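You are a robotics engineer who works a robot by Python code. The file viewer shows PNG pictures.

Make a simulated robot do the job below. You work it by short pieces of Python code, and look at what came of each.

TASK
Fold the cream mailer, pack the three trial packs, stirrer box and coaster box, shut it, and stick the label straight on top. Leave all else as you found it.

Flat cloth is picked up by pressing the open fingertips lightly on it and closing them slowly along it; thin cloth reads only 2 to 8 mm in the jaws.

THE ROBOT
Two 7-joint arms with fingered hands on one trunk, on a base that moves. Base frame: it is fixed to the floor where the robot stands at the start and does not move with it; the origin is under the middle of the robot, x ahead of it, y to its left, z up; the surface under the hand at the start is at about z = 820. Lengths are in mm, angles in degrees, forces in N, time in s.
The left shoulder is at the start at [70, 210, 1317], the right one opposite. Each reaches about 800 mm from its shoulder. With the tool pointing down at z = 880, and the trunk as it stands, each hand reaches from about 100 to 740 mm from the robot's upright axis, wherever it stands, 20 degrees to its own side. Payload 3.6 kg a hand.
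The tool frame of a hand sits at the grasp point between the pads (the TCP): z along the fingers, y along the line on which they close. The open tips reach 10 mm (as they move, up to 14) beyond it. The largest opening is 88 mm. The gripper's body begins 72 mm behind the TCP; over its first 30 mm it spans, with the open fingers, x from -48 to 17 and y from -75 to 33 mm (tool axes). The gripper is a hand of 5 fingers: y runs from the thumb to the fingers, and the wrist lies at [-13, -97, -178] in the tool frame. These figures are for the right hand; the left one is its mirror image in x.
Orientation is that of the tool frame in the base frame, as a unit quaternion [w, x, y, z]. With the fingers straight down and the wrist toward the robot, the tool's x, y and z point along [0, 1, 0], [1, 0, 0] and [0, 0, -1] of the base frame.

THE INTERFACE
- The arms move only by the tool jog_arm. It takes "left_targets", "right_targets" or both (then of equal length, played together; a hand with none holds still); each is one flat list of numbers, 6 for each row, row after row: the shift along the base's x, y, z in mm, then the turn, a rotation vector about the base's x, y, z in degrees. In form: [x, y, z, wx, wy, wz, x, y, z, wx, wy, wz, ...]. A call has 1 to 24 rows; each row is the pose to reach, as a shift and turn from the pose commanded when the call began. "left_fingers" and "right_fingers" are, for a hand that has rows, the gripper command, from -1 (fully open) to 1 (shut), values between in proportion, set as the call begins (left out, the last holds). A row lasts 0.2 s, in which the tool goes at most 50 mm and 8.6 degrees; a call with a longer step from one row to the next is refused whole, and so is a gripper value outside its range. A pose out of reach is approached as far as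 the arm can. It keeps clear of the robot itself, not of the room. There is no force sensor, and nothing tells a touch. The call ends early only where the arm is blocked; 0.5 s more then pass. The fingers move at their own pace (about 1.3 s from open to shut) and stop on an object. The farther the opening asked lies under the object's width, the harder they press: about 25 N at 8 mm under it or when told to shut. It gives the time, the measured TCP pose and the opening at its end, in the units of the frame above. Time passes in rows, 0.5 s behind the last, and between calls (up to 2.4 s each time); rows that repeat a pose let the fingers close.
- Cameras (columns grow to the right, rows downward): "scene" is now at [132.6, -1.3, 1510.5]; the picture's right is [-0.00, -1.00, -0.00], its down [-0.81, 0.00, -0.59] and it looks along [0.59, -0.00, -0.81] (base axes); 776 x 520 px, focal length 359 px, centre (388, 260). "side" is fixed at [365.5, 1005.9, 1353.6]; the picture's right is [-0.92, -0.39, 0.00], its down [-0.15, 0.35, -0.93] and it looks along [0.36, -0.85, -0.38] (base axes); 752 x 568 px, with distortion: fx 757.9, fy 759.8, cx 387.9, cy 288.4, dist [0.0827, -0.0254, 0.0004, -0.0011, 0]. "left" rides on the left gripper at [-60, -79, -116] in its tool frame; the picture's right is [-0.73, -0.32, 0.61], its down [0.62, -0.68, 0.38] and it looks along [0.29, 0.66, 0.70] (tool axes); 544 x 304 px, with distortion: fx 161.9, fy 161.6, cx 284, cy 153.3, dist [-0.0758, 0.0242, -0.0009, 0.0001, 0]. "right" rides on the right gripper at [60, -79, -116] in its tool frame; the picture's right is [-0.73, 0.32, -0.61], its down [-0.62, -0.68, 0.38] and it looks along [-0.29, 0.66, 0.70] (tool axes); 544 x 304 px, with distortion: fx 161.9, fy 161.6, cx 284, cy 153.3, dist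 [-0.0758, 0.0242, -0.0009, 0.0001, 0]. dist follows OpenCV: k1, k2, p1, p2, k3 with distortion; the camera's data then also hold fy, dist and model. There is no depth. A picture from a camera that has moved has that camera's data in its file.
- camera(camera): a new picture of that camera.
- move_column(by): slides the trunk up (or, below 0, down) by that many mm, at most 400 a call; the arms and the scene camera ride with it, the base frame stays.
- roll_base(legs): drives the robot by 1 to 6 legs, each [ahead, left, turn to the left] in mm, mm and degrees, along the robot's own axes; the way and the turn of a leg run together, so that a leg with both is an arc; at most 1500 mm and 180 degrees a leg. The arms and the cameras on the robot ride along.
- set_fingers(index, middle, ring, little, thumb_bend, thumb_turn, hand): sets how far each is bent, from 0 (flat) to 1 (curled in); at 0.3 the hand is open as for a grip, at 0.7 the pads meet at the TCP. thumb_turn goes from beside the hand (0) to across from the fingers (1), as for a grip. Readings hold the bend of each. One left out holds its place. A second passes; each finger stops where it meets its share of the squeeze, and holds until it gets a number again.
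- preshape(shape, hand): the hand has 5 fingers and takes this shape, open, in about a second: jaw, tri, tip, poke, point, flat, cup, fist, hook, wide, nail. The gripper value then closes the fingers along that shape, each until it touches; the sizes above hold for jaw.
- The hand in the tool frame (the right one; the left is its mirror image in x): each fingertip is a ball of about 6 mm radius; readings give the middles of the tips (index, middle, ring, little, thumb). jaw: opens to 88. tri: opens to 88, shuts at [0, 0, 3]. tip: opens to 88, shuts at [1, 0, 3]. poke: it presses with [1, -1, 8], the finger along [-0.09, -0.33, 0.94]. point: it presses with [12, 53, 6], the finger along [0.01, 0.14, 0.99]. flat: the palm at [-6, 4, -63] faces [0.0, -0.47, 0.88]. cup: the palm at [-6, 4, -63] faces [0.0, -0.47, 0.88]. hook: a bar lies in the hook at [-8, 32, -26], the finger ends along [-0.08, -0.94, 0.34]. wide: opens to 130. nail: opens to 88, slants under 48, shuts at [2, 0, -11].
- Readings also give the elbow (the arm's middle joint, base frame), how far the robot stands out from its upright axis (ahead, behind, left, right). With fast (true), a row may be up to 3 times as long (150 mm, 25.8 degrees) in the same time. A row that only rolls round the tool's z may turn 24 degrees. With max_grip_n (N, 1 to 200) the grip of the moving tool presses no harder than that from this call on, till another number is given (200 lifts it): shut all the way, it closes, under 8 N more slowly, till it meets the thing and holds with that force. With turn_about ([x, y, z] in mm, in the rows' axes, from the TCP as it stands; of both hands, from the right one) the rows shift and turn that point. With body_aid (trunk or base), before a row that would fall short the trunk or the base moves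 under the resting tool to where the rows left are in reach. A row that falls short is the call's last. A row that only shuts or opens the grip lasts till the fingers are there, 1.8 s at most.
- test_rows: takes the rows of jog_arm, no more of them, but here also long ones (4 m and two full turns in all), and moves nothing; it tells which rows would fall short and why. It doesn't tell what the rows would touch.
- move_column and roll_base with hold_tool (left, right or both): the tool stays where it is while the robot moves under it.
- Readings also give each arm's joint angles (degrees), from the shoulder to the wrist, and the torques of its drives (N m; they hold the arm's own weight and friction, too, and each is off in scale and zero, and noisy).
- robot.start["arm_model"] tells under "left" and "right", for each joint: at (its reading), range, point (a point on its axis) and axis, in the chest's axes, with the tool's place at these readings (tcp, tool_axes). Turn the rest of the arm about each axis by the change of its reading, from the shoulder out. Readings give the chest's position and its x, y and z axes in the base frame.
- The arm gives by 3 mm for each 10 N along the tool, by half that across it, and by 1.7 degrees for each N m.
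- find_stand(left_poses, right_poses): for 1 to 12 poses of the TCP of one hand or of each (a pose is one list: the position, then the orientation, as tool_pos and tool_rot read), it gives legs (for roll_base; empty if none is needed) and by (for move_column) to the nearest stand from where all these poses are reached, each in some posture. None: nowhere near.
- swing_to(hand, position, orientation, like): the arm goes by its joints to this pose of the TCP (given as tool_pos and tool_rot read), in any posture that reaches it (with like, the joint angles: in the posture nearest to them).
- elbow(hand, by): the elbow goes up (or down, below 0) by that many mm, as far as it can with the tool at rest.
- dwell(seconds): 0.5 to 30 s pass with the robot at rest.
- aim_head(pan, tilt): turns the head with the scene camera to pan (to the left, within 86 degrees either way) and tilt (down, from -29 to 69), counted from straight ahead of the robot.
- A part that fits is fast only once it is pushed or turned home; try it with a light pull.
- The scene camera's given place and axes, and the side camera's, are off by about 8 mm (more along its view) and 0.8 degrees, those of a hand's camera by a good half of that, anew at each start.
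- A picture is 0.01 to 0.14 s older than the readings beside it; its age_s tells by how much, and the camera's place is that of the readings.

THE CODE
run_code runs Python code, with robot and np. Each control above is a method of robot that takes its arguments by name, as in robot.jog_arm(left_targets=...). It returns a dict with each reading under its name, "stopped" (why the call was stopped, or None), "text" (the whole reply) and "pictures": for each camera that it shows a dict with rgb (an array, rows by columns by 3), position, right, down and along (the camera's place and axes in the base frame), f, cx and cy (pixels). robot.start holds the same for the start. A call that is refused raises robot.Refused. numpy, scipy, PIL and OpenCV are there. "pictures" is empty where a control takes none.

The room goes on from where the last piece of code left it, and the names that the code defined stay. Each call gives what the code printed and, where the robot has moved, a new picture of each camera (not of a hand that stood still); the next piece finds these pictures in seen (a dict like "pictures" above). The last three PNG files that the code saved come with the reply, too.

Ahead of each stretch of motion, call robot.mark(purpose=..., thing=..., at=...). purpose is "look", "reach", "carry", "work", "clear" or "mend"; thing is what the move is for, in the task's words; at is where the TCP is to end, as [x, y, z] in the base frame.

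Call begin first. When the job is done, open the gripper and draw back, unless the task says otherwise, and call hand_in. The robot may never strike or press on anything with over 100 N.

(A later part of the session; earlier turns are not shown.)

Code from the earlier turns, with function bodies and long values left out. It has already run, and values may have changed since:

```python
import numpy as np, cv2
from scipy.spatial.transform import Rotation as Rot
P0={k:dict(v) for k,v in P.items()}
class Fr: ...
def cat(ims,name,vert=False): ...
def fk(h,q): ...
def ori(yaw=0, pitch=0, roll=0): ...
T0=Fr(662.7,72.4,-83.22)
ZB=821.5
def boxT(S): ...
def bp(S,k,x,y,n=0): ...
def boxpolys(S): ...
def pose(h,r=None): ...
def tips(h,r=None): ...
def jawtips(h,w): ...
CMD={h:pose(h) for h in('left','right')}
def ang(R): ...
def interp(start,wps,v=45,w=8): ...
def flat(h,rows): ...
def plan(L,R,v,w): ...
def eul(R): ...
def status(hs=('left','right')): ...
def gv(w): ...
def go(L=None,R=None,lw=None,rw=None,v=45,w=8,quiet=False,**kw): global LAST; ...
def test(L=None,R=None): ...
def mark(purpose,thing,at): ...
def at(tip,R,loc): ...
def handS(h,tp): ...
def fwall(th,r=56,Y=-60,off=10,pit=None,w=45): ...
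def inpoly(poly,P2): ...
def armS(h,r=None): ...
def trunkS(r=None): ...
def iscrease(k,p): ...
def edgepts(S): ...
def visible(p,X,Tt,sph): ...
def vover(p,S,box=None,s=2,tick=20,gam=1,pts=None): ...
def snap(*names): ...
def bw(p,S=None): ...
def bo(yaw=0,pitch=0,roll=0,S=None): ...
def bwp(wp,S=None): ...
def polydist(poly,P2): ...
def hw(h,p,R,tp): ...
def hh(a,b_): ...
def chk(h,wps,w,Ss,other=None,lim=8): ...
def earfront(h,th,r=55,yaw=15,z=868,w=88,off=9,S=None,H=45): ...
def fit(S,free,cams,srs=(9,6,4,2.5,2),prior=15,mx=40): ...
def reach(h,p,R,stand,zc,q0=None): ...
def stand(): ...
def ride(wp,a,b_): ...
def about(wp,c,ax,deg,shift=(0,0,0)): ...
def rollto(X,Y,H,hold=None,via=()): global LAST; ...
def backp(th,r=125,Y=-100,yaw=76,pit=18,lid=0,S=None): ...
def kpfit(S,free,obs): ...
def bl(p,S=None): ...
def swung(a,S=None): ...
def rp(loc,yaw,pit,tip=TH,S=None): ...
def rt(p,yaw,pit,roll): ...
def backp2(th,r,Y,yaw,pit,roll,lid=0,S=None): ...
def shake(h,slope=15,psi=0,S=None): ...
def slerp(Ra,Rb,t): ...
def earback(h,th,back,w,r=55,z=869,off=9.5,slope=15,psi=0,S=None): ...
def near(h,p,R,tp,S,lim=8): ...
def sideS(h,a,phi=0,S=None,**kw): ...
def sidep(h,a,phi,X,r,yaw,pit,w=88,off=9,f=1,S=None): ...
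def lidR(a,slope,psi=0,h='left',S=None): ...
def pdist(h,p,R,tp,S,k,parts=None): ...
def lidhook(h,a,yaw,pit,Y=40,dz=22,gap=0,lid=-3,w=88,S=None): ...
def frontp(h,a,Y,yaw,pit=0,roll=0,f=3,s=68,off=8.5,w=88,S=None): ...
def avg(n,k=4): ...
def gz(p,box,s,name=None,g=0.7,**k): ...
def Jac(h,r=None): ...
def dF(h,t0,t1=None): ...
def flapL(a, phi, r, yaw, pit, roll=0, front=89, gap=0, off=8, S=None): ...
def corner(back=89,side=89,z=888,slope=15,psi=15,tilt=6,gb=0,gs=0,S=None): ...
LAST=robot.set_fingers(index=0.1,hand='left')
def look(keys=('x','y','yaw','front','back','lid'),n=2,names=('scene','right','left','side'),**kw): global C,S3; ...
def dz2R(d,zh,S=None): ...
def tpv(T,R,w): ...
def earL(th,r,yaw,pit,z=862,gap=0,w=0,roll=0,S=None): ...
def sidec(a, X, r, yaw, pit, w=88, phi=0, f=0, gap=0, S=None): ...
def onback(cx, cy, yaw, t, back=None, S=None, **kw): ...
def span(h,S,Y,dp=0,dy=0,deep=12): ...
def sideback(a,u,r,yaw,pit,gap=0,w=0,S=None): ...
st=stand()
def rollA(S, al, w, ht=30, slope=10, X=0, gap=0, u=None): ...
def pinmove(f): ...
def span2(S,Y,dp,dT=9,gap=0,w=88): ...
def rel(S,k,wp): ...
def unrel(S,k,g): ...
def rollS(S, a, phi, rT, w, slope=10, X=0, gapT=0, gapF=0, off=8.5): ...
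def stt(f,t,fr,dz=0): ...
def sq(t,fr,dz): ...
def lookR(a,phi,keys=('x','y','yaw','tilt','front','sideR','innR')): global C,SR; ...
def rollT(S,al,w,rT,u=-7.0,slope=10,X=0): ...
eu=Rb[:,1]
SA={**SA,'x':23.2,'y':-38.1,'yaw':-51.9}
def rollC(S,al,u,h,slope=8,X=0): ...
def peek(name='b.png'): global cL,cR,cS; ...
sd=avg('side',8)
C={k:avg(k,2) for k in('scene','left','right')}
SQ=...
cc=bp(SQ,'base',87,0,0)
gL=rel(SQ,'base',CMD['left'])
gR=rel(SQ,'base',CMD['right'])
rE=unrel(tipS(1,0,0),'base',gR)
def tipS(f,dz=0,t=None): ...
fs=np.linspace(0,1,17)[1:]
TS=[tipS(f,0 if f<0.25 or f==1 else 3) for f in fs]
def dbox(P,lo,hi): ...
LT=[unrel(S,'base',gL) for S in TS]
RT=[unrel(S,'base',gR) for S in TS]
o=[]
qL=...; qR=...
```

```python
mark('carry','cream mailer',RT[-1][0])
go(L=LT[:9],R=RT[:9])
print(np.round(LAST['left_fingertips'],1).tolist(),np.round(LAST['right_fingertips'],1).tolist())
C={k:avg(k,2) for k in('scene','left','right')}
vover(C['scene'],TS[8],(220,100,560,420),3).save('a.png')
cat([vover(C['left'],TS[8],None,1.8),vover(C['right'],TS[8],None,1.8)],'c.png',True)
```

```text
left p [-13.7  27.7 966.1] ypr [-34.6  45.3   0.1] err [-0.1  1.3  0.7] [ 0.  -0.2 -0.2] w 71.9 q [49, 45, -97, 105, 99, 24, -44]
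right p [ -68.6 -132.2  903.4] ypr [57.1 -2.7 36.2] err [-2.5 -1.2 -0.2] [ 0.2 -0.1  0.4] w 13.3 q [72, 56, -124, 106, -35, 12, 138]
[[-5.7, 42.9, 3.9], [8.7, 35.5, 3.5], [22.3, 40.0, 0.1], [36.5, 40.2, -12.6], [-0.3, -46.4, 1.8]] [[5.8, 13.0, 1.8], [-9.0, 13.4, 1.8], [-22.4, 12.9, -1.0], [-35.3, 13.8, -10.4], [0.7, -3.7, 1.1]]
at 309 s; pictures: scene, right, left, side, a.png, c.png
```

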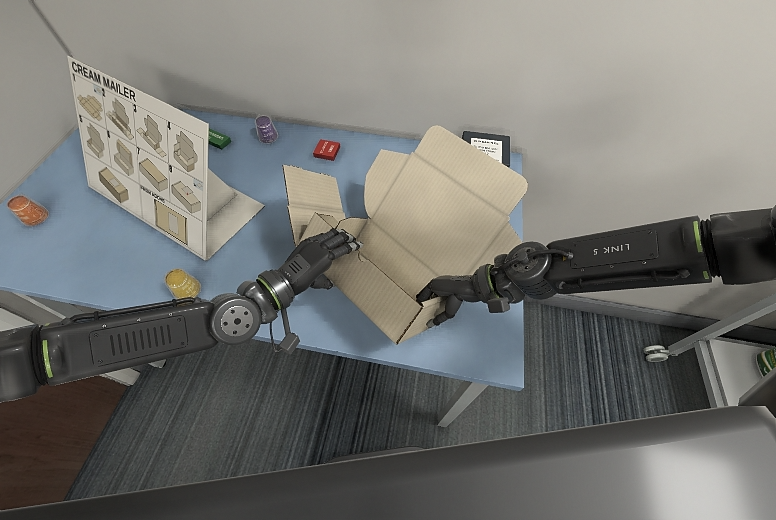

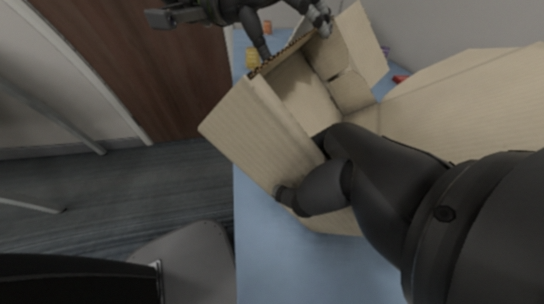

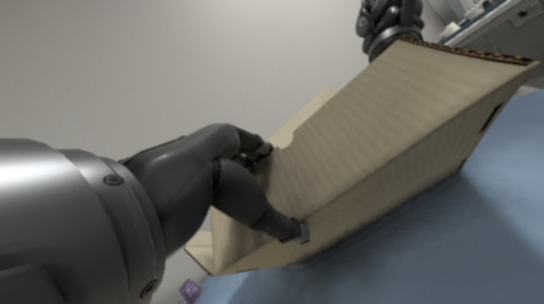

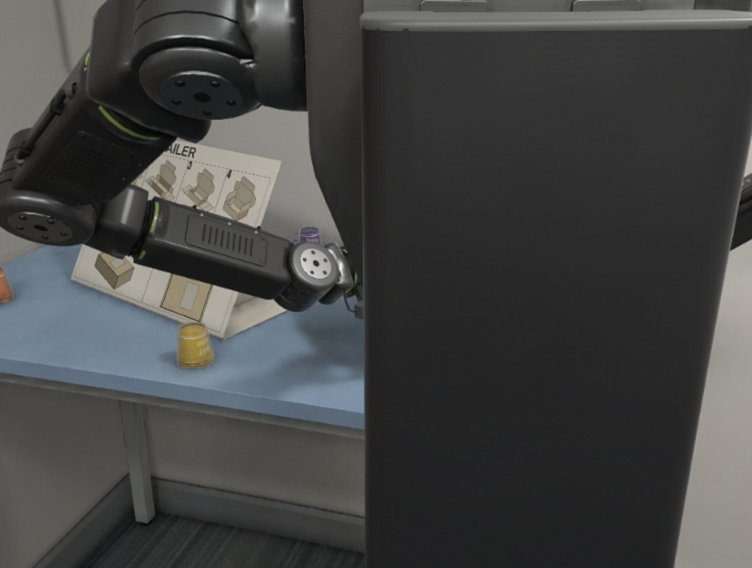

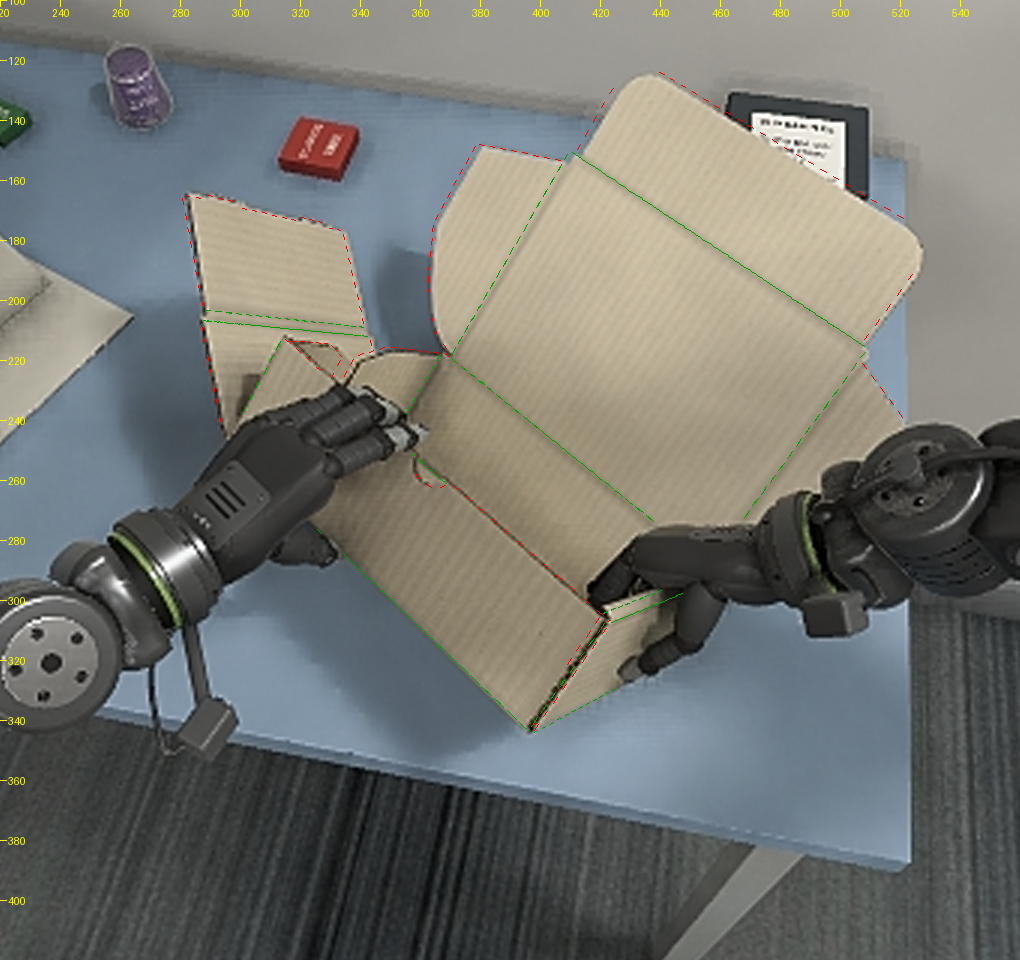

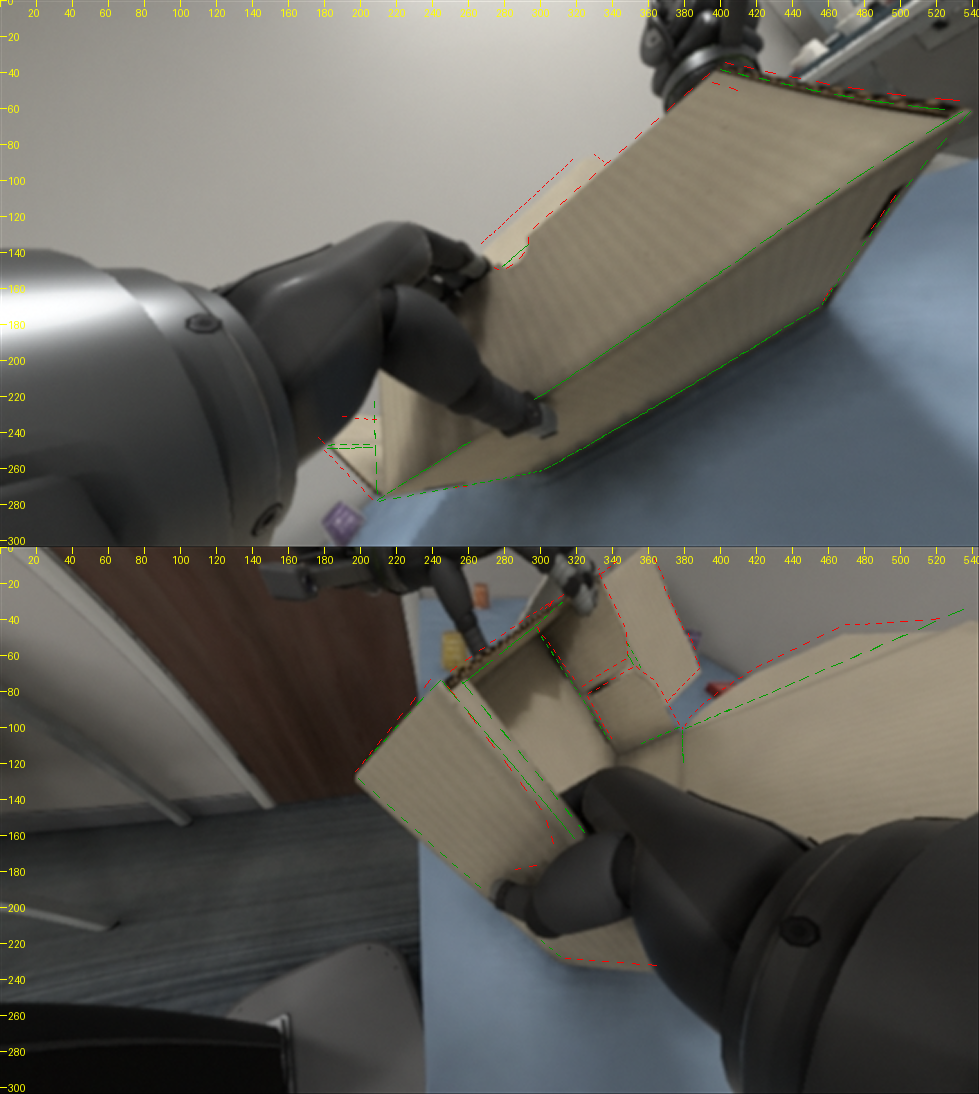

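```python
print(T0.l(LAST['right_elbow']),T0.l(LAST['left_elbow']))
go(L=LT[9:],R=RT[9:])
print(np.round(LAST['left_fingertips'],1).tolist(),np.round(LAST['right_fingertips'],1).tolist())
print(T0.l(LAST['right_elbow']),T0.l(LAST['left_elbow']))
C={k:avg(k,2) for k in('scene','left','right')}
SU=fit(TS[-1],['x','y','z','yaw','tilt','roll','lid','sideL'],[C['scene'],C['left'],C['right']]); print(SU,TS[-1])
vover(C['scene'],SU,(220,60,560,420),2.6).save('a.png')
cat([vover(C['left'],SU,None,1.8),vover(C['right'],SU,None,1.8)],'c.png',True)
```

```text
[ -73.42 -472.74 1249.1 ] [-339.32  338.43 1160.4 ]
left p [-35.9 -60.6 937.5] ypr [ 8.7 59.6  0.4] err [-2.1  2.8  1.3] [ 0.4 -0.1 -0. ] w 71.1 q [16, 13, -83, 90, 97, 72, -77]
right p [  49.4 -211.2  888.3] ypr [100.1  -2.7  22.2] err [0.4 0.8 1. ] [0.3 0.3 0.4] w 11.5 q [73, 44, -116, 67, -38, 58, 100]
[[-5.7, 42.9, 3.9], [9.4, 36.3, 3.2], [23.3, 40.4, -0.3], [35.4, 39.1, -12.1], [-0.2, -44.8, 2.4]] [[3.9, 12.1, 3.1], [-8.8, 12.1, 1.5], [-22.7, 12.7, -1.3], [-35.4, 12.7, -10.1], [1.5, -5.6, 1.1]]
[ -41.68 -415.79 1240.  ] [-380.71  164.8  1026.8 ]
{'x': 17.8, 'y': -82.7, 'yaw': 7.9, 'front': 91.2, 'feL': 82, 'feR': 90, 'back': 89.5, 'lid': -1.0, 'beR': 90, 'sideR': 90, 'stripR': 90.0, 'innR': 90.0, 'beL': 83, 'tilt': 29.2, 'z': 43.1, 'roll': -0.4, 'sideL': 40.4, 'innL': -0.2} {'x': np.float64(15.583402123993466), 'y': np.float64(-83.78643120544736), 'yaw': np.float64(8.999999999999993), 'front': 91.2, 'feL': 82, 'feR': 90, 'back': 89.5, 'lid': 0, 'beR': 90, 'sideR': 90, 'stripR': 90.0, 'innR': 90.0, 'beL': 83, 'tilt': 30.0, 'z': np.float64(43.30848041119042), 'roll': 0, 'sideL': 40.9, 'innL': -0.2}
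at 311 s; pictures: scene, right, left, side, a.png, c.png
```

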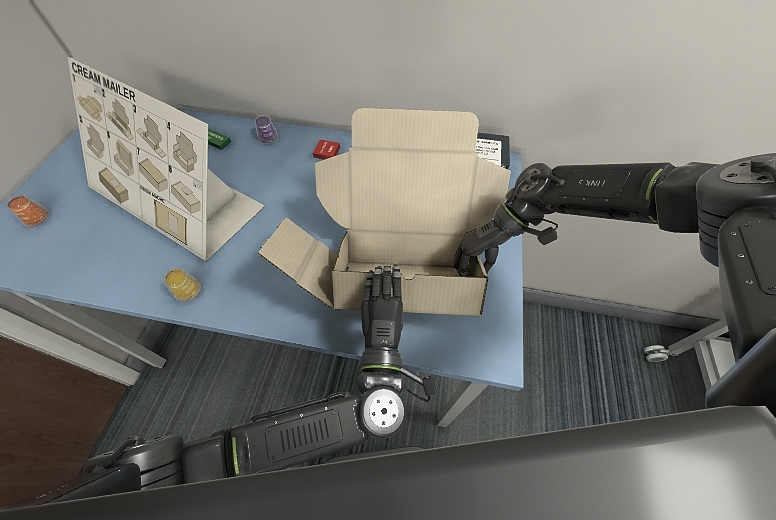

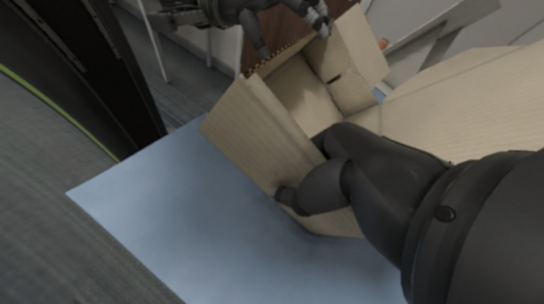

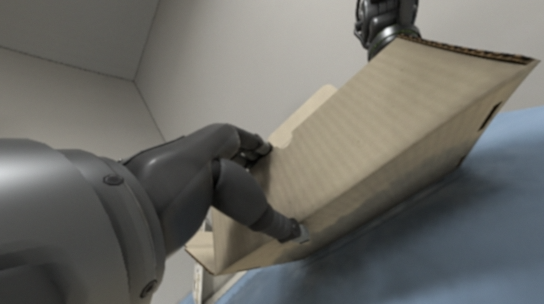

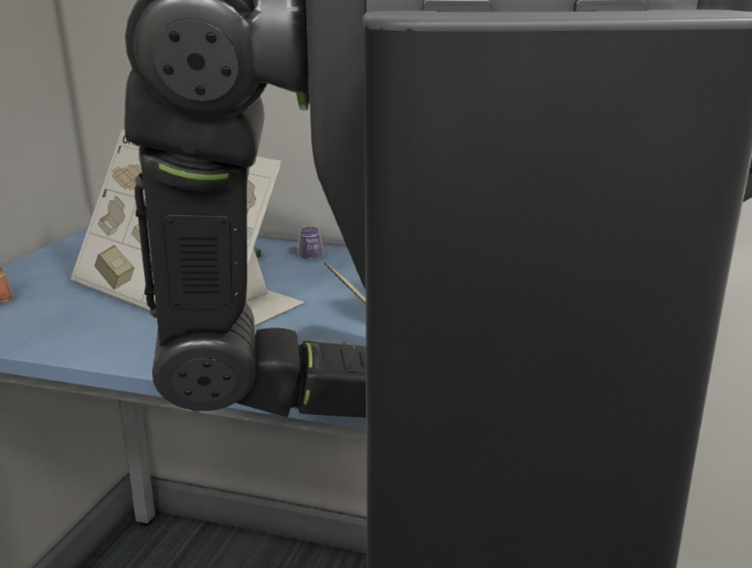

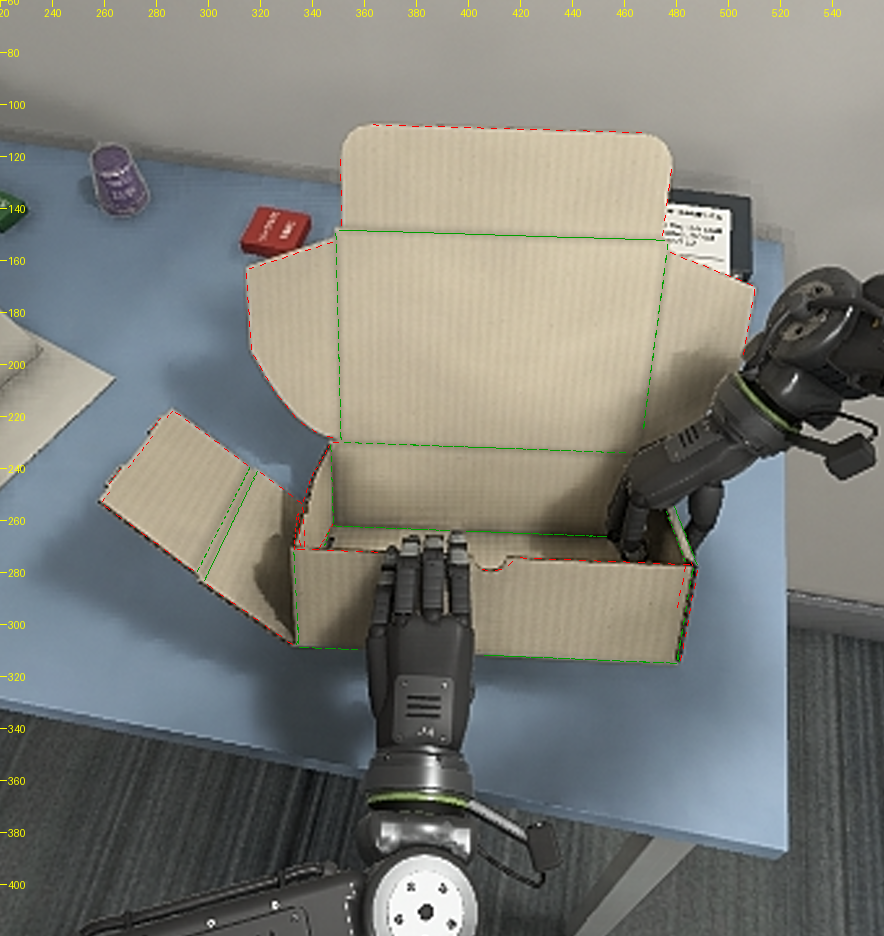

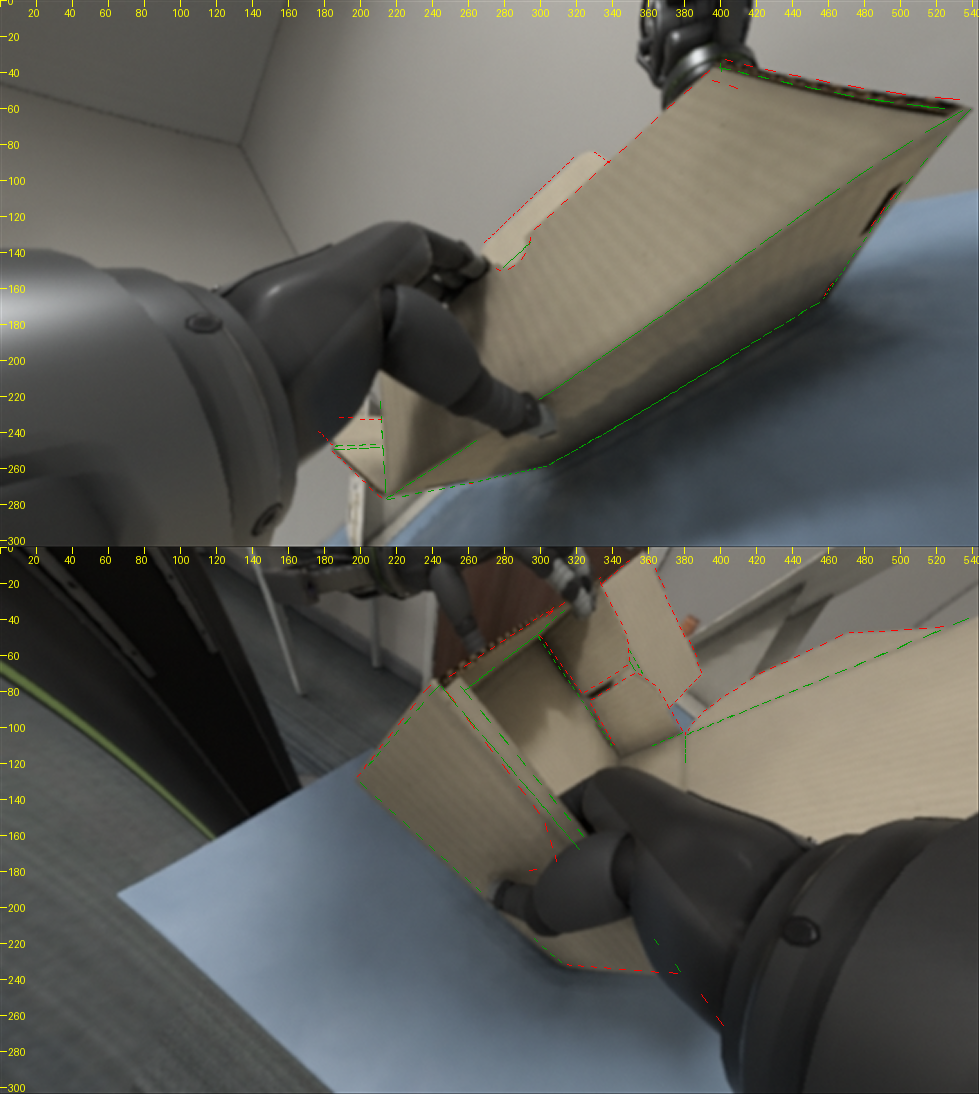

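```python
cc=bp(SU,'base',87,0,0); print(cc,ZB)
gR=rel(SU,'base',CMD['right'])
def flatS(t):
    S=onback(cc[0],cc[1],SU['yaw'],t,back=89.5,S=SU,roll=SU['roll']*t/29); S['z']+=(cc[2]-824)*t/29-1.5*(1-t/29); return S
FS=[flatS(t) for t in(24,18,12,7,3,0)]; RT=[unrel(S,'base',gR) for S in FS]
p,R=CMD['left']
LT=[(p-R[:,2]*12,R),(p-R[:,2]*32+[0,0,6],R),(p-R[:,2]*40+[0,5,35],ori(6,52)),(np.array([-85,-70,1020.]),ori(0,40)),(np.array([-90,-110,1020.]),ori(-8,30))]
chk('left',LT,88,[SU,SU,SU,FS[1],FS[3]],lim=20)
for x in LT: print(reach('left',*x,st,1316,LAST['left_joint angles']))
print(RT[-1][0],eul(RT[-1][1]))
```

```text
[ 93.02 -72.26 822.16] 821.5
0 [-44 -65 942] ['base:thumb-2', 'front:thumb-2'] | hands index/index 128
1 [-61 -68 958] ['base:thumb-17', 'front:thumb-17'] | hands index/index 141
2 [-68 -64 992] [] | hands index/palm 155
3 [ -85  -70 1020] [] | hands index/palm 164
4 [ -90 -110 1020] [] | hands index/palm 136
(np.float64(28.285030679257996), [-7, 5, -56, 92, 73, 49, -76])
(np.float64(29.222337746636583), [-11, 6, -56, 98, 73, 48, -80])
(np.float64(31.886445158431115), [-11, 9, -56, 112, 95, 45, -103])
(np.float64(17.706026172961685), [-6, 13, -60, 126, 126, 55, -129])
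(np.float64(16.47990648173966), [0, 9, -63, 127, 144, 65, -142])
[  25.49 -215.51  846.33] [99.35 -3.46 -7.29]
at 311 s; pictures: none, as the robot has not moved
```

```python
LT=[(p-R[:,2]*3,R),(p-R[:,2]*12,R),(p-R[:,2]*32+[0,0,6],R),(p-R[:,2]*40+[0,5,35],ori(0,53)),(np.array([-80,-65,1005.]),ori(-22,44)),(np.array([-75,-100,1005.]),ori(-42,33)),(np.array([-70,-140,1000.]),ori(-40,22))]
mark('clear','cream mailer, front wall',LT[-1][0])
go(L=LT[:4],lw=88,quiet=True)
mark('carry','cream mailer',RT[-1][0])
go(L=LT[4:],R=RT)
C={k:avg(k,2) for k in('scene','left','right')}
ST=fit(FS[-1],['x','y','z','yaw','tilt','roll','lid','sideL','front','back'],[C['scene'],C['left'],C['right']]); print(ST)
print(np.round(LAST['right_fingertips'],1).tolist())
vover(C['scene'],ST,(220,60,560,420),2.6).save('a.png')
cat([vover(C['left'],ST,None,1.8),vover(C['right'],ST,None,1.8)],'c.png',True)
```

```text
left p [ -73.3 -130.5 1003.8] ypr [-40.2  24.3  -0.2] err [-3.3  9.5  3.8] [-1.6 -1.6 -0.2] w 80.7 q [104, -6, -144, 122, 164, 58, -41]
right p [  27.8 -213.7  849.4] ypr [99.9 -3.2 -7.7] err [2.3 1.8 3.1] [ 0.3 -0.3  0.6] w 11.6 q [74, 55, -126, 95, -60, 15, 103]
{'x': 9.7, 'y': -84.1, 'yaw': 7.7, 'front': 91.2, 'feL': 82, 'feR': 90, 'back': 90.3, 'lid': -2.7, 'beR': 90, 'sideR': 90, 'stripR': 90.0, 'innR': 90.0, 'beL': 83, 'tilt': -0.7, 'z': 1.9, 'roll': -0.9, 'sideL': 38.9, 'innL': -0.2}
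[[4.9, 12.9, 2.5], [-9.3, 12.2, 0.6], [-22.8, 13.0, -1.1], [-35.0, 11.9, -10.5], [0.2, -3.8, 0.8]]
at 316 s; pictures: scene, right, left, side, a.png, c.png
```

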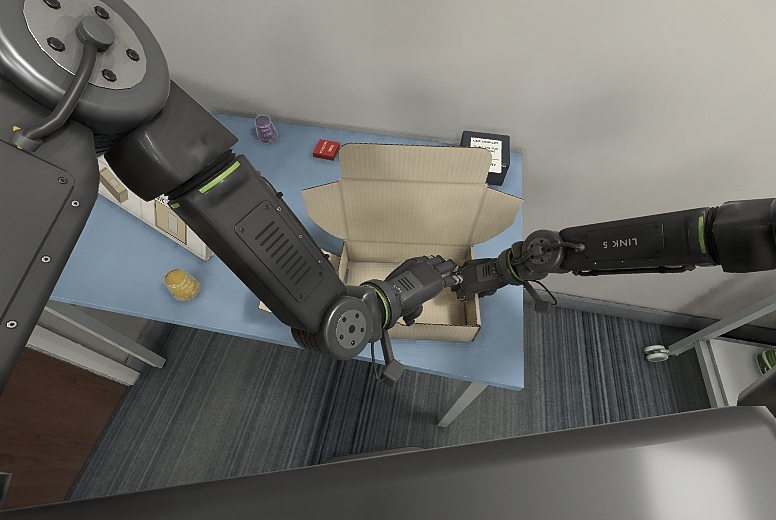

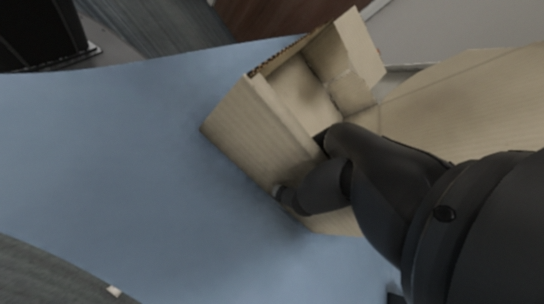

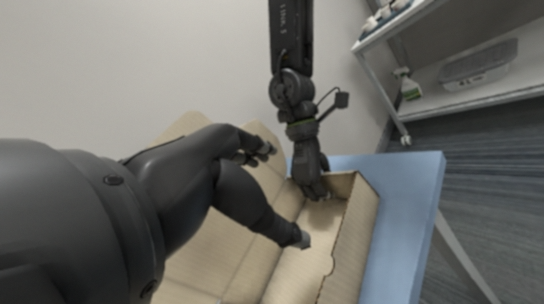

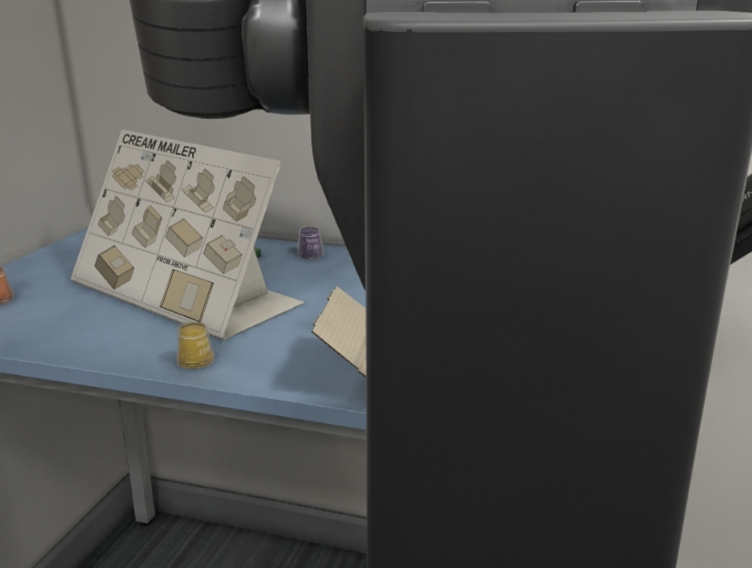

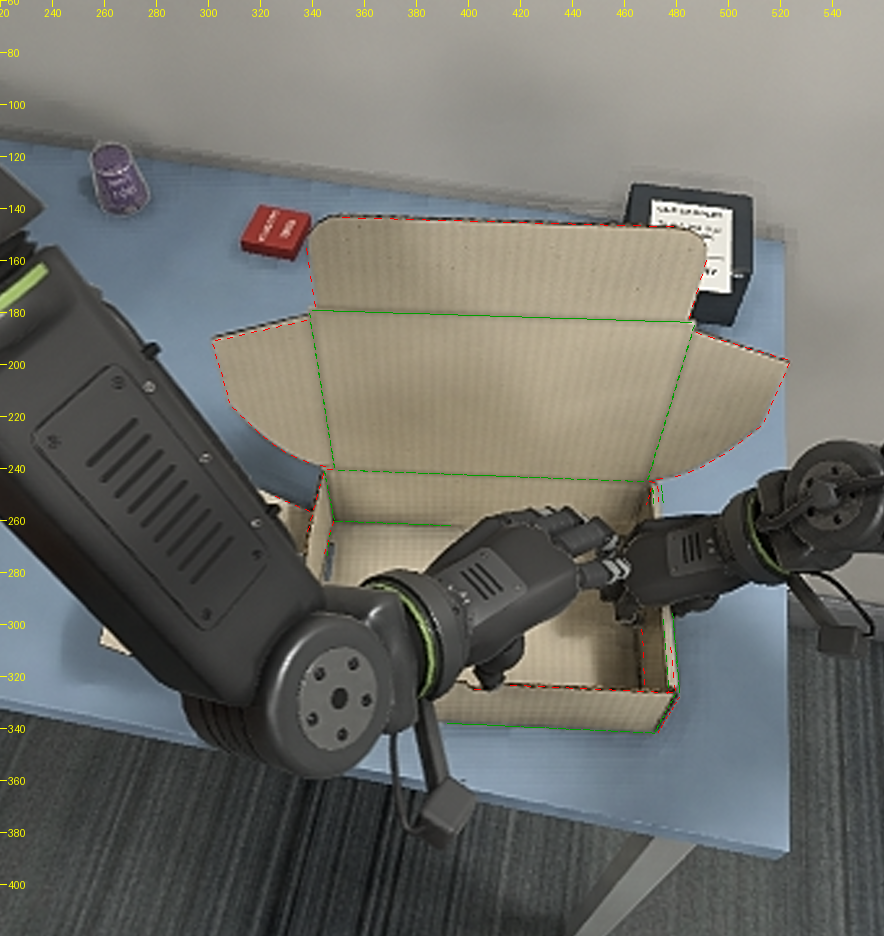

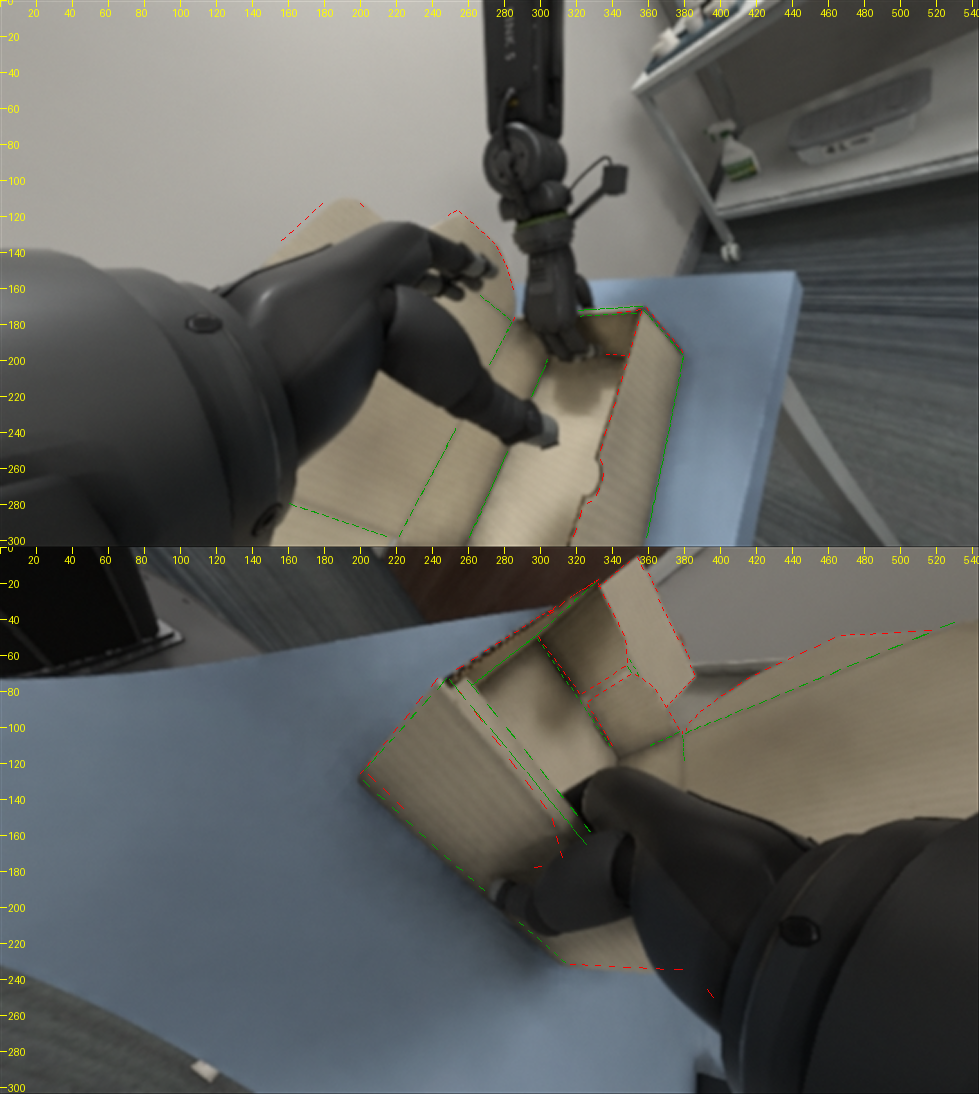

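```python
print(T0.l(LAST['left_elbow'])); print(LAST['text'][:900])
def toC(p,R,stand=None,zc=None):
    F=Fr(*(stand or globals()['stand']())); zc=zc or LAST['chest position'][2] if 'chest position' in LAST else 1316
    return F.l(p)-[2,-3,zc],F.R.T@R
print([k for k in LAST if 'chest' in k])
```

```text
[-144.49  144.17 1367.1 ]
t: 315.4
left_tool_pos: [524.5, 129.8, 1003.8]
left_tool_rot: [0.201, 0.936, -0.281, -0.062]
left_width: 80.7
left_shape: jaw
left_bend: [0.3, 0.3, 0.3, 0.3, 0.37, 0.97]
left_fingertips: [[-5.2, 49.0, 2.2], [9.3, 50.1, 2.7], [22.9, 50.1, -0.2], [36.3, 47.7, -16.2], [-0.6, -49.9, 1.7]]
left_joint angles: [103.9, -6.5, -144.5, 121.8, 163.5, 58.1, -41.4]
left_joint torques: [12.03, 0.17, 2.97, -0.19, -0.52, 0.67, 0.19]
left_elbow: [788.8, 232.9, 1367.1]
left hand out of reach, approached as far as the arm can: row 8 (row 8: joint 3, 5 at its end (1 is at the shoulder); short by 7.0 mm and 2.0 degrees)
right_tool_pos: [453.8, 19.6, 849.4]
right_tool_rot: [0.037, 0.597, 0.799, -0.062]
right_width: 11.6
right_shape: jaw
right_bend: [0.65, 0.66, 0.65, 0.66, 0.73, 1.0]
right_fingertips: [[4.9, 12.9, 2.5], [-9.3, 12.2, 0.6], [-22.8, 13.0, -1.1], [-35.0, 11.9, -10.5], [0.2, -3.8, 0.8]]
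right_joint
['chest position', 'chest axes']
at 316 s; pictures: none, as the robot has not moved
```

```python
def Jq(h,q):
    p,R,pts,axs=fk(h,q); return np.r_[np.cross(axs,p-pts).T/200,axs.T]
def selfmotion(h,q,n=60,sg=-1):
    q=np.array(q,float); p0,R0_,_,_=fk(h,q); out=[]; prev=None
    for i in range(n):
        v=np.linalg.svd(Jq(h,q))[2][-1]
        if prev is None:
            if (fk(h,q+v)[2][3][2]-fk(h,q)[2][3][2])*sg<0: v=-v
        elif v@prev<0: v=-v
        prev=v; q=q+v*6
        for k in range(2):
            p,R,_,_=fk(h,q); e=np.r_[(p0-p)/200,Rot.from_matrix(R0_@R.T).as_rotvec()]; q=q+np.degrees(np.linalg.pinv(Jq(h,q))@e)
        out.append((q.round().astype(int).tolist(),round(fk(h,q)[2][3][2]+1316)))
    return out
for x in selfmotion('left',LAST['left_joint angles'],50)[::4]: print(x)
```

```text
([102, -4, -143, 122, 164, 57, -46], 1356)
([93, 7, -134, 122, 166, 53, -63], 1310)
([82, 15, -124, 122, 170, 50, -80], 1260)
([71, 21, -113, 122, 174, 49, -96], 1210)
([59, 24, -101, 122, 179, 48, -112], 1162)
([47, 25, -89, 122, 184, 48, -128], 1118)
([34, 24, -77, 122, 188, 49, -144], 1079)
([22, 20, -65, 122, 192, 52, -160], 1045)
([11, 14, -54, 122, 195, 55, -176], 1021)
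([0, 5, -44, 122, 197, 58, -192], 1009)
([-9, -6, -36, 122, 197, 63, -209], 1013)
([-17, -19, -28, 122, 196, 67, -225], 1036)
([-24, -33, -22, 122, 194, 72, -242], 1076)
at 316 s; pictures: none, as the robot has not moved
```

```python
ST={**ST,'z':0,'tilt':0,'roll':0}
ST=fit(ST,['x','y','yaw','lid','sideL','front','back'],[C['scene'],C['left'],C['right']]); print(ST)
def fkT(h,q,zc=None):
    F=Fr(*stand()); zc=zc or LAST['chest position'][2]; p,R,pts,_=fk(h,q); o=np.array([2,-3,zc])
    return F.w(p+o),F.R@R,np.array([F.w(x+o) for x in pts])
q0=np.array(LAST['left_joint angles']); print(fkT('left',q0)[0],pose('left')[0])
def swingsim(h,q1,w=88,S=None):
    q0=np.array(LAST[h+'_joint angles']); o='left' if h=='right' else 'right'; O=hw(o,*pose(o),LAST[o+'_fingertips'])
    for f in np.linspace(0,1,9):
        p,R,pts=fkT(h,q0+(np.array(q1)-q0)*f); print('  ',p.round(),eul(R).round(),near(h,p,R,jawtips(h,w),S or ST,30),hh(hw(h,p,R,jawtips(h,w)),O))
for tgt,R in(((-75,-150,1000),ori(-50,19)),((-75,-150,1000),ori(-70,19))):
    for qi in([60,30,-80,100,60,-40,10],[80,20,-110,110,30,-30,50]):
        m,q1=reach('left',np.array(tgt,float),R,st,1316,qi); print(tgt,m,q1); 
    swingsim('left',q1)
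```

```text
{'x': 8.4, 'y': -81.8, 'yaw': 7.9, 'front': 91.1, 'feL': 82, 'feR': 90, 'back': 90.0, 'lid': -2.4, 'beR': 90, 'sideR': 90, 'stripR': 90.0, 'innR': 90.0, 'beL': 83, 'tilt': 0, 'z': 0, 'roll': 0, 'sideL': 37.8, 'innL': -0.2}
[ -72.89 -129.88 1005.5 ] [ -73.31 -130.46 1003.8 ]
(-75, -150, 1000) 26.424537966701493 [45, 21, -83, 118, 23, -48, 31]
(-75, -150, 1000) 26.42453918076579 [45, 21, -83, 118, 23, -48, 31]
   [ -73. -130. 1006.] [-40.  25.  -0.] [] index/flange 89
   [-141. -209. 1028.] [-57.  30. -17.] [] ring/wrist 98
   [-199. -251. 1062.] [-74.  37. -26.] [] little/wrist 138
   [-238. -267. 1087.] [-88.  43. -27.] [] little/wrist 182
   [-252. -267. 1093.] [-95.  43. -24.] [] little/wrist 200
   [-238. -261. 1082.] [-93.  39. -19.] [] little/wrist 190
   [-198. -246. 1059.] [-84.  32. -13.] [] little/wrist 147
   [-140. -212. 1032.] [-69.  25.  -7.] [] little/wrist 95
   [ -77. -151. 1006.] [-50.  19.  -1.] [] middle/flange 72
(-75, -150, 1000) 34.24036446404102 [49, 21, -80, 110, 58, -40, -8]
(-75, -150, 1000) 34.240328079435216 [49, 21, -81, 110, 58, -40, -7]
   [ -73. -130. 1006.] [-40.  25.  -0.] [] index/flange 89
   [-122. -202. 1025.] [-54.  29. -13.] [] ring/wrist 87
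   [-162. -246. 1055.] [-68.  35. -20.] [] little/wrist 106
   [-187. -267. 1082.] [-80.  41. -21.] [] little/wrist 137
   [-195. -271. 1096.] [-87.  44. -18.] [] little/wrist 155
   [-185. -264. 1093.] [-89.  42. -14.] [] little/wrist 150
   [-158. -244. 1075.] [-87.  37.  -9.] [] little/wrist 123
   [-120. -209. 1044.] [-80.  29.  -4.] [] little/wrist 87
   [ -78. -154. 1005.] [-70.  19.  -0.] [] ring/flange 68
at 316 s; pictures: none, as the robot has not moved
```

```python
mark('reach','cream mailer, right side roll',bw([-70,-128,905]))
LAST=robot.preshape(shape='poke',hand='left'); CMD['left']=pose('left')
print(np.round(LAST['left_fingertips'],1).tolist(),LAST['left_bend']); status()
POKE=np.array(LAST['left_fingertips'])
O=hw('right',*pose('right'),LAST['right_fingertips'])
for X in(-72,-76):
  for hd in(0,-20,-40,-60,-80):
    for pit,rol in((19,0),(28,0),(19,-10),(19,10)):
        R=bo(hd,pit,rol); p=at(bw([X,-128,908]),R,POKE[0])
        print(X,hd,pit,rol,hh(hw('left',p,R,POKE),O),[x for x in near('left',p,R,POKE,ST,5) if 'index' not in x],round(reach('left',p,R,st,1316,[45,21,-83,118,23,-48,31])[0]),np.round(bl(p+R@[0.09,-0.33,0.94])-bl(p),2))
```

```text
[[-2.0, 2.9, 3.2], [7.3, -2.0, -37.8], [21.3, -6.4, -41.6], [32.1, -7.6, -46.2], [-9.6, 0.3, -32.5]] [0.7, 0.91, 0.92, 0.91, 1.0, 0.94]
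left p [ -71.5 -132.1 1002.4] ypr [-40.1  24.1  -0.1] err [0. 0. 0.] [0. 0. 0.] w 0.0 q [104, -7, -144, 122, 164, 58, -42]
right p [  27.8 -213.7  849.4] ypr [99.7 -3.  -7.7] err [2.3 1.8 3.1] [ 0.5 -0.3  0.4] w 11.6 q [74, 55, -126, 95, -60, 15, 103]
-72 0 19 0 index/palm 23 [] 5 [-0.01  0.09 -1.  ]
-72 0 28 0 index/palm 28 [] 7 [ 0.15  0.09 -0.98]
-72 0 19 -10 index/palm 24 [] 10 [-0.01 -0.08 -1.  ]
-72 0 19 10 middle/palm 21 [] 0 [-0.01  0.26 -0.97]
-72 -20 19 0 middle/palm 19 [] 16 [ 0.03  0.09 -1.  ]
-72 -20 28 0 middle/palm 27 [] 19 [ 0.17  0.03 -0.98]
-72 -20 19 -10 middle/palm 19 [] 21 [-0.03 -0.08 -1.  ]
-72 -20 19 10 middle/palm 20 [] 12 [ 0.08  0.25 -0.97]
-72 -40 19 0 middle/palm 18 [] 26 [ 0.05  0.07 -1.  ]
-72 -40 28 0 ring/palm 25 [] 28 [ 0.17 -0.03 -0.98]
-72 -40 19 -10 ring/palm 14 [] 28 [-0.06 -0.06 -1.  ]
-72 -40 19 10 middle/palm 21 [] 22 [ 0.16  0.2  -0.97]
-72 -60 19 0 ring/palm 13 [] 29 [ 0.07  0.05 -1.  ]
-72 -60 28 0 ring/palm 19 [] 32 [ 0.15 -0.08 -0.98]
-72 -60 19 -10 ring/palm 7 [] 30 [-0.08 -0.04 -1.  ]
-72 -60 19 10 ring/palm 19 [] 28 [ 0.22  0.14 -0.97]
-72 -80 19 0 little/palm 11 [] 29 [ 0.09  0.02 -1.  ]
-72 -80 28 0 little/palm 15 [] 30 [ 0.11 -0.13 -0.98]
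-72 -80 19 -10 little/palm 2 [] 27 [-0.08 -0.01 -1.  ]
-72 -80 19 10 little/palm 19 [] 29 [ 0.26  0.05 -0.97]
-76 0 19 0 middle/palm 26 [] 5 [-0.01  0.09 -1.  ]
-76 0 28 0 index/palm 32 [] 7 [ 0.15  0.09 -0.98]
-76 0 19 -10 middle/palm 28 [] 10 [-0.01 -0.08 -1.  ]
-76 0 19 10 middle/palm 24 [] 0 [-0.01  0.26 -0.97]
-76 -20 19 0 middle/palm 22 [] 16 [ 0.03  0.09 -1.  ]
-76 -20 28 0 middle/palm 31 [] 19 [ 0.17  0.03 -0.98]
-76 -20 19 -10 middle/palm 22 [] 21 [-0.03 -0.08 -1.  ]
-76 -20 19 10 middle/palm 23 [] 12 [ 0.08  0.25 -0.97]
-76 -40 19 0 ring/palm 21 [] 26 [ 0.05  0.07 -1.  ]
-76 -40 28 0 ring/palm 28 [] 28 [ 0.17 -0.03 -0.98]
-76 -40 19 -10 ring/palm 16 [] 29 [-0.06 -0.06 -1.  ]
-76 -40 19 10 ring/palm 24 [] 22 [ 0.16  0.2  -0.97]
-76 -60 19 0 ring/palm 16 [] 30 [ 0.07  0.05 -1.  ]
-76 -60 28 0 ring/palm 22 [] 32 [ 0.15 -0.08 -0.98]
-76 -60 19 -10 ring/palm 9 [] 30 [-0.08 -0.04 -1.  ]
-76 -60 19 10 ring/palm 23 [] 29 [ 0.22  0.14 -0.97]
-76 -80 19 0 little/palm 13 [] 29 [ 0.09  0.02 -1.  ]
-76 -80 28 0 little/palm 17 [] 31 [ 0.11 -0.13 -0.98]
-76 -80 19 -10 little/palm 3 [] 27 [-0.08 -0.01 -1.  ]
-76 -80 19 10 little/palm 22 [] 30 [ 0.26  0.05 -0.97]
at 318 s; pictures: scene, left, side
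```

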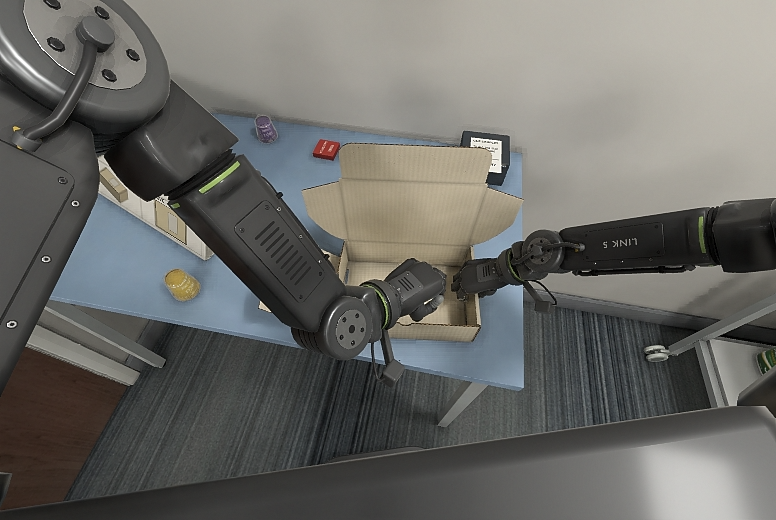

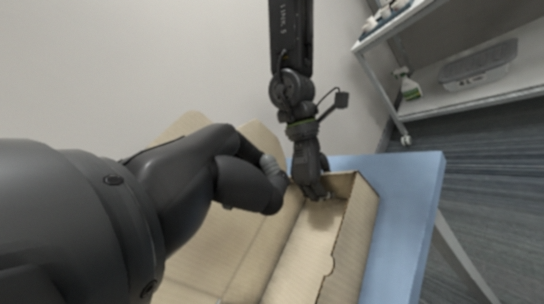

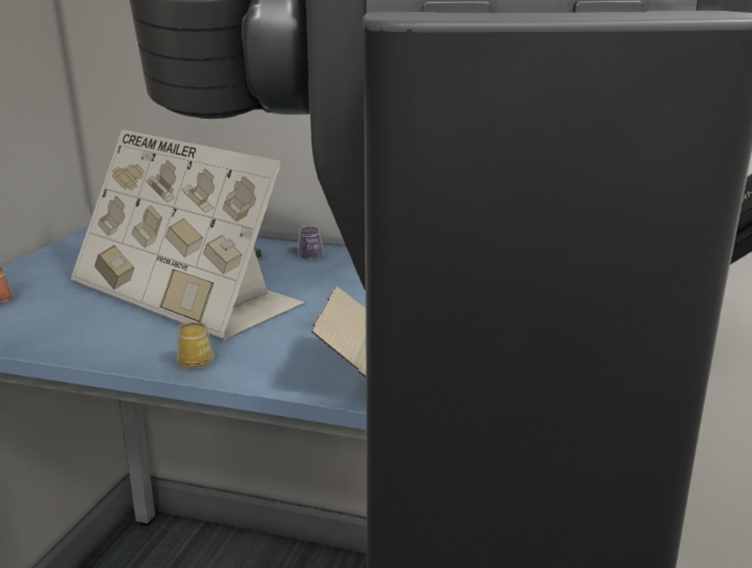

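```python
RP=bo(-58,22); pP=at(bw([-73,-128,908]),RP,POKE[0])
hov=pP+[-12,15,72]
m,q1=reach('left',hov,RP,st,1316,[45,21,-83,118,23,-48,31]); print(hov,m,q1)
swingsim('left',q1,w=10)
def R2q(R):
    x,y,z,w=Rot.from_matrix(T0.R@R).as_quat(); return [float(w),float(x),float(y),float(z)]
def swing(h,p,R,like=None):
    global LAST
    LAST=robot.swing_to(hand=h,position=[float(v) for v in T0.w(p)],orientation=R2q(R),**({'like':[float(v) for v in like]} if like is not None else {}))
    print(LAST['stopped'],'target',np.round(p,1)); CMD[h]=pose(h); status([h])
swing('left',hov,RP,q1)
C={k:avg(k,3) for k in('scene','left','right')}
ST=fit(ST,['x','y','yaw'],[C['scene'],C['left'],C['right']]); print(ST)
cat([vover(C['left'],ST,(200,80,440,304),3,pts=tips('left')[:1]),gz(C['right'],(170,0,370,224),3,None)],'c.png')
```

```text
[ -59.27 -199.35  981.88] 34.98340985093914 [39, 12, -81, 108, 18, -45, 27]
   [ -73. -131. 1005.] [-40.  24.   0.] [] index/palm 109
   [-140. -217. 1027.] [-58.  30. -16.] [] ring/cam 113
   [-197. -267. 1061.] [-75.  39. -24.] [] little/cam 141
   [-234. -289. 1085.] [-89.  45. -24.] [] little/cam 179
   [-245. -297. 1092.] [-95.  46. -20.] [] palm/wrist 190
   [-227. -298. 1081.] [-94.  43. -15.] [] little/cam 175
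   [-183. -289. 1056.] [-85.  36. -10.] [] little/cam 129
   [-122. -259. 1024.] [-70.  29.  -5.] [] ring/cam 76
   [ -59. -199.  986.] [-50.  22.  -0.] [] ring/flange 53
None target [ -59.3 -199.4  981.9]
left p [ -58.2 -200.6  980.9] ypr [-50.2  22.1  -0.1] err [0. 0. 0.] [0. 0. 0.] w 0.0 q [37, 12, -79, 108, 18, -45, 24]
{'x': 8.9, 'y': -81.8, 'yaw': 7.7, 'front': 91.1, 'feL': 82, 'feR': 90, 'back': 90.0, 'lid': -2.4, 'beR': 90, 'sideR': 90, 'stripR': 90.0, 'innR': 90.0, 'beL': 83, 'tilt': 0, 'z': 0, 'roll': 0, 'sideL': 37.8, 'innL': -0.2}
at 321 s; pictures: scene, left, side, c.png
```

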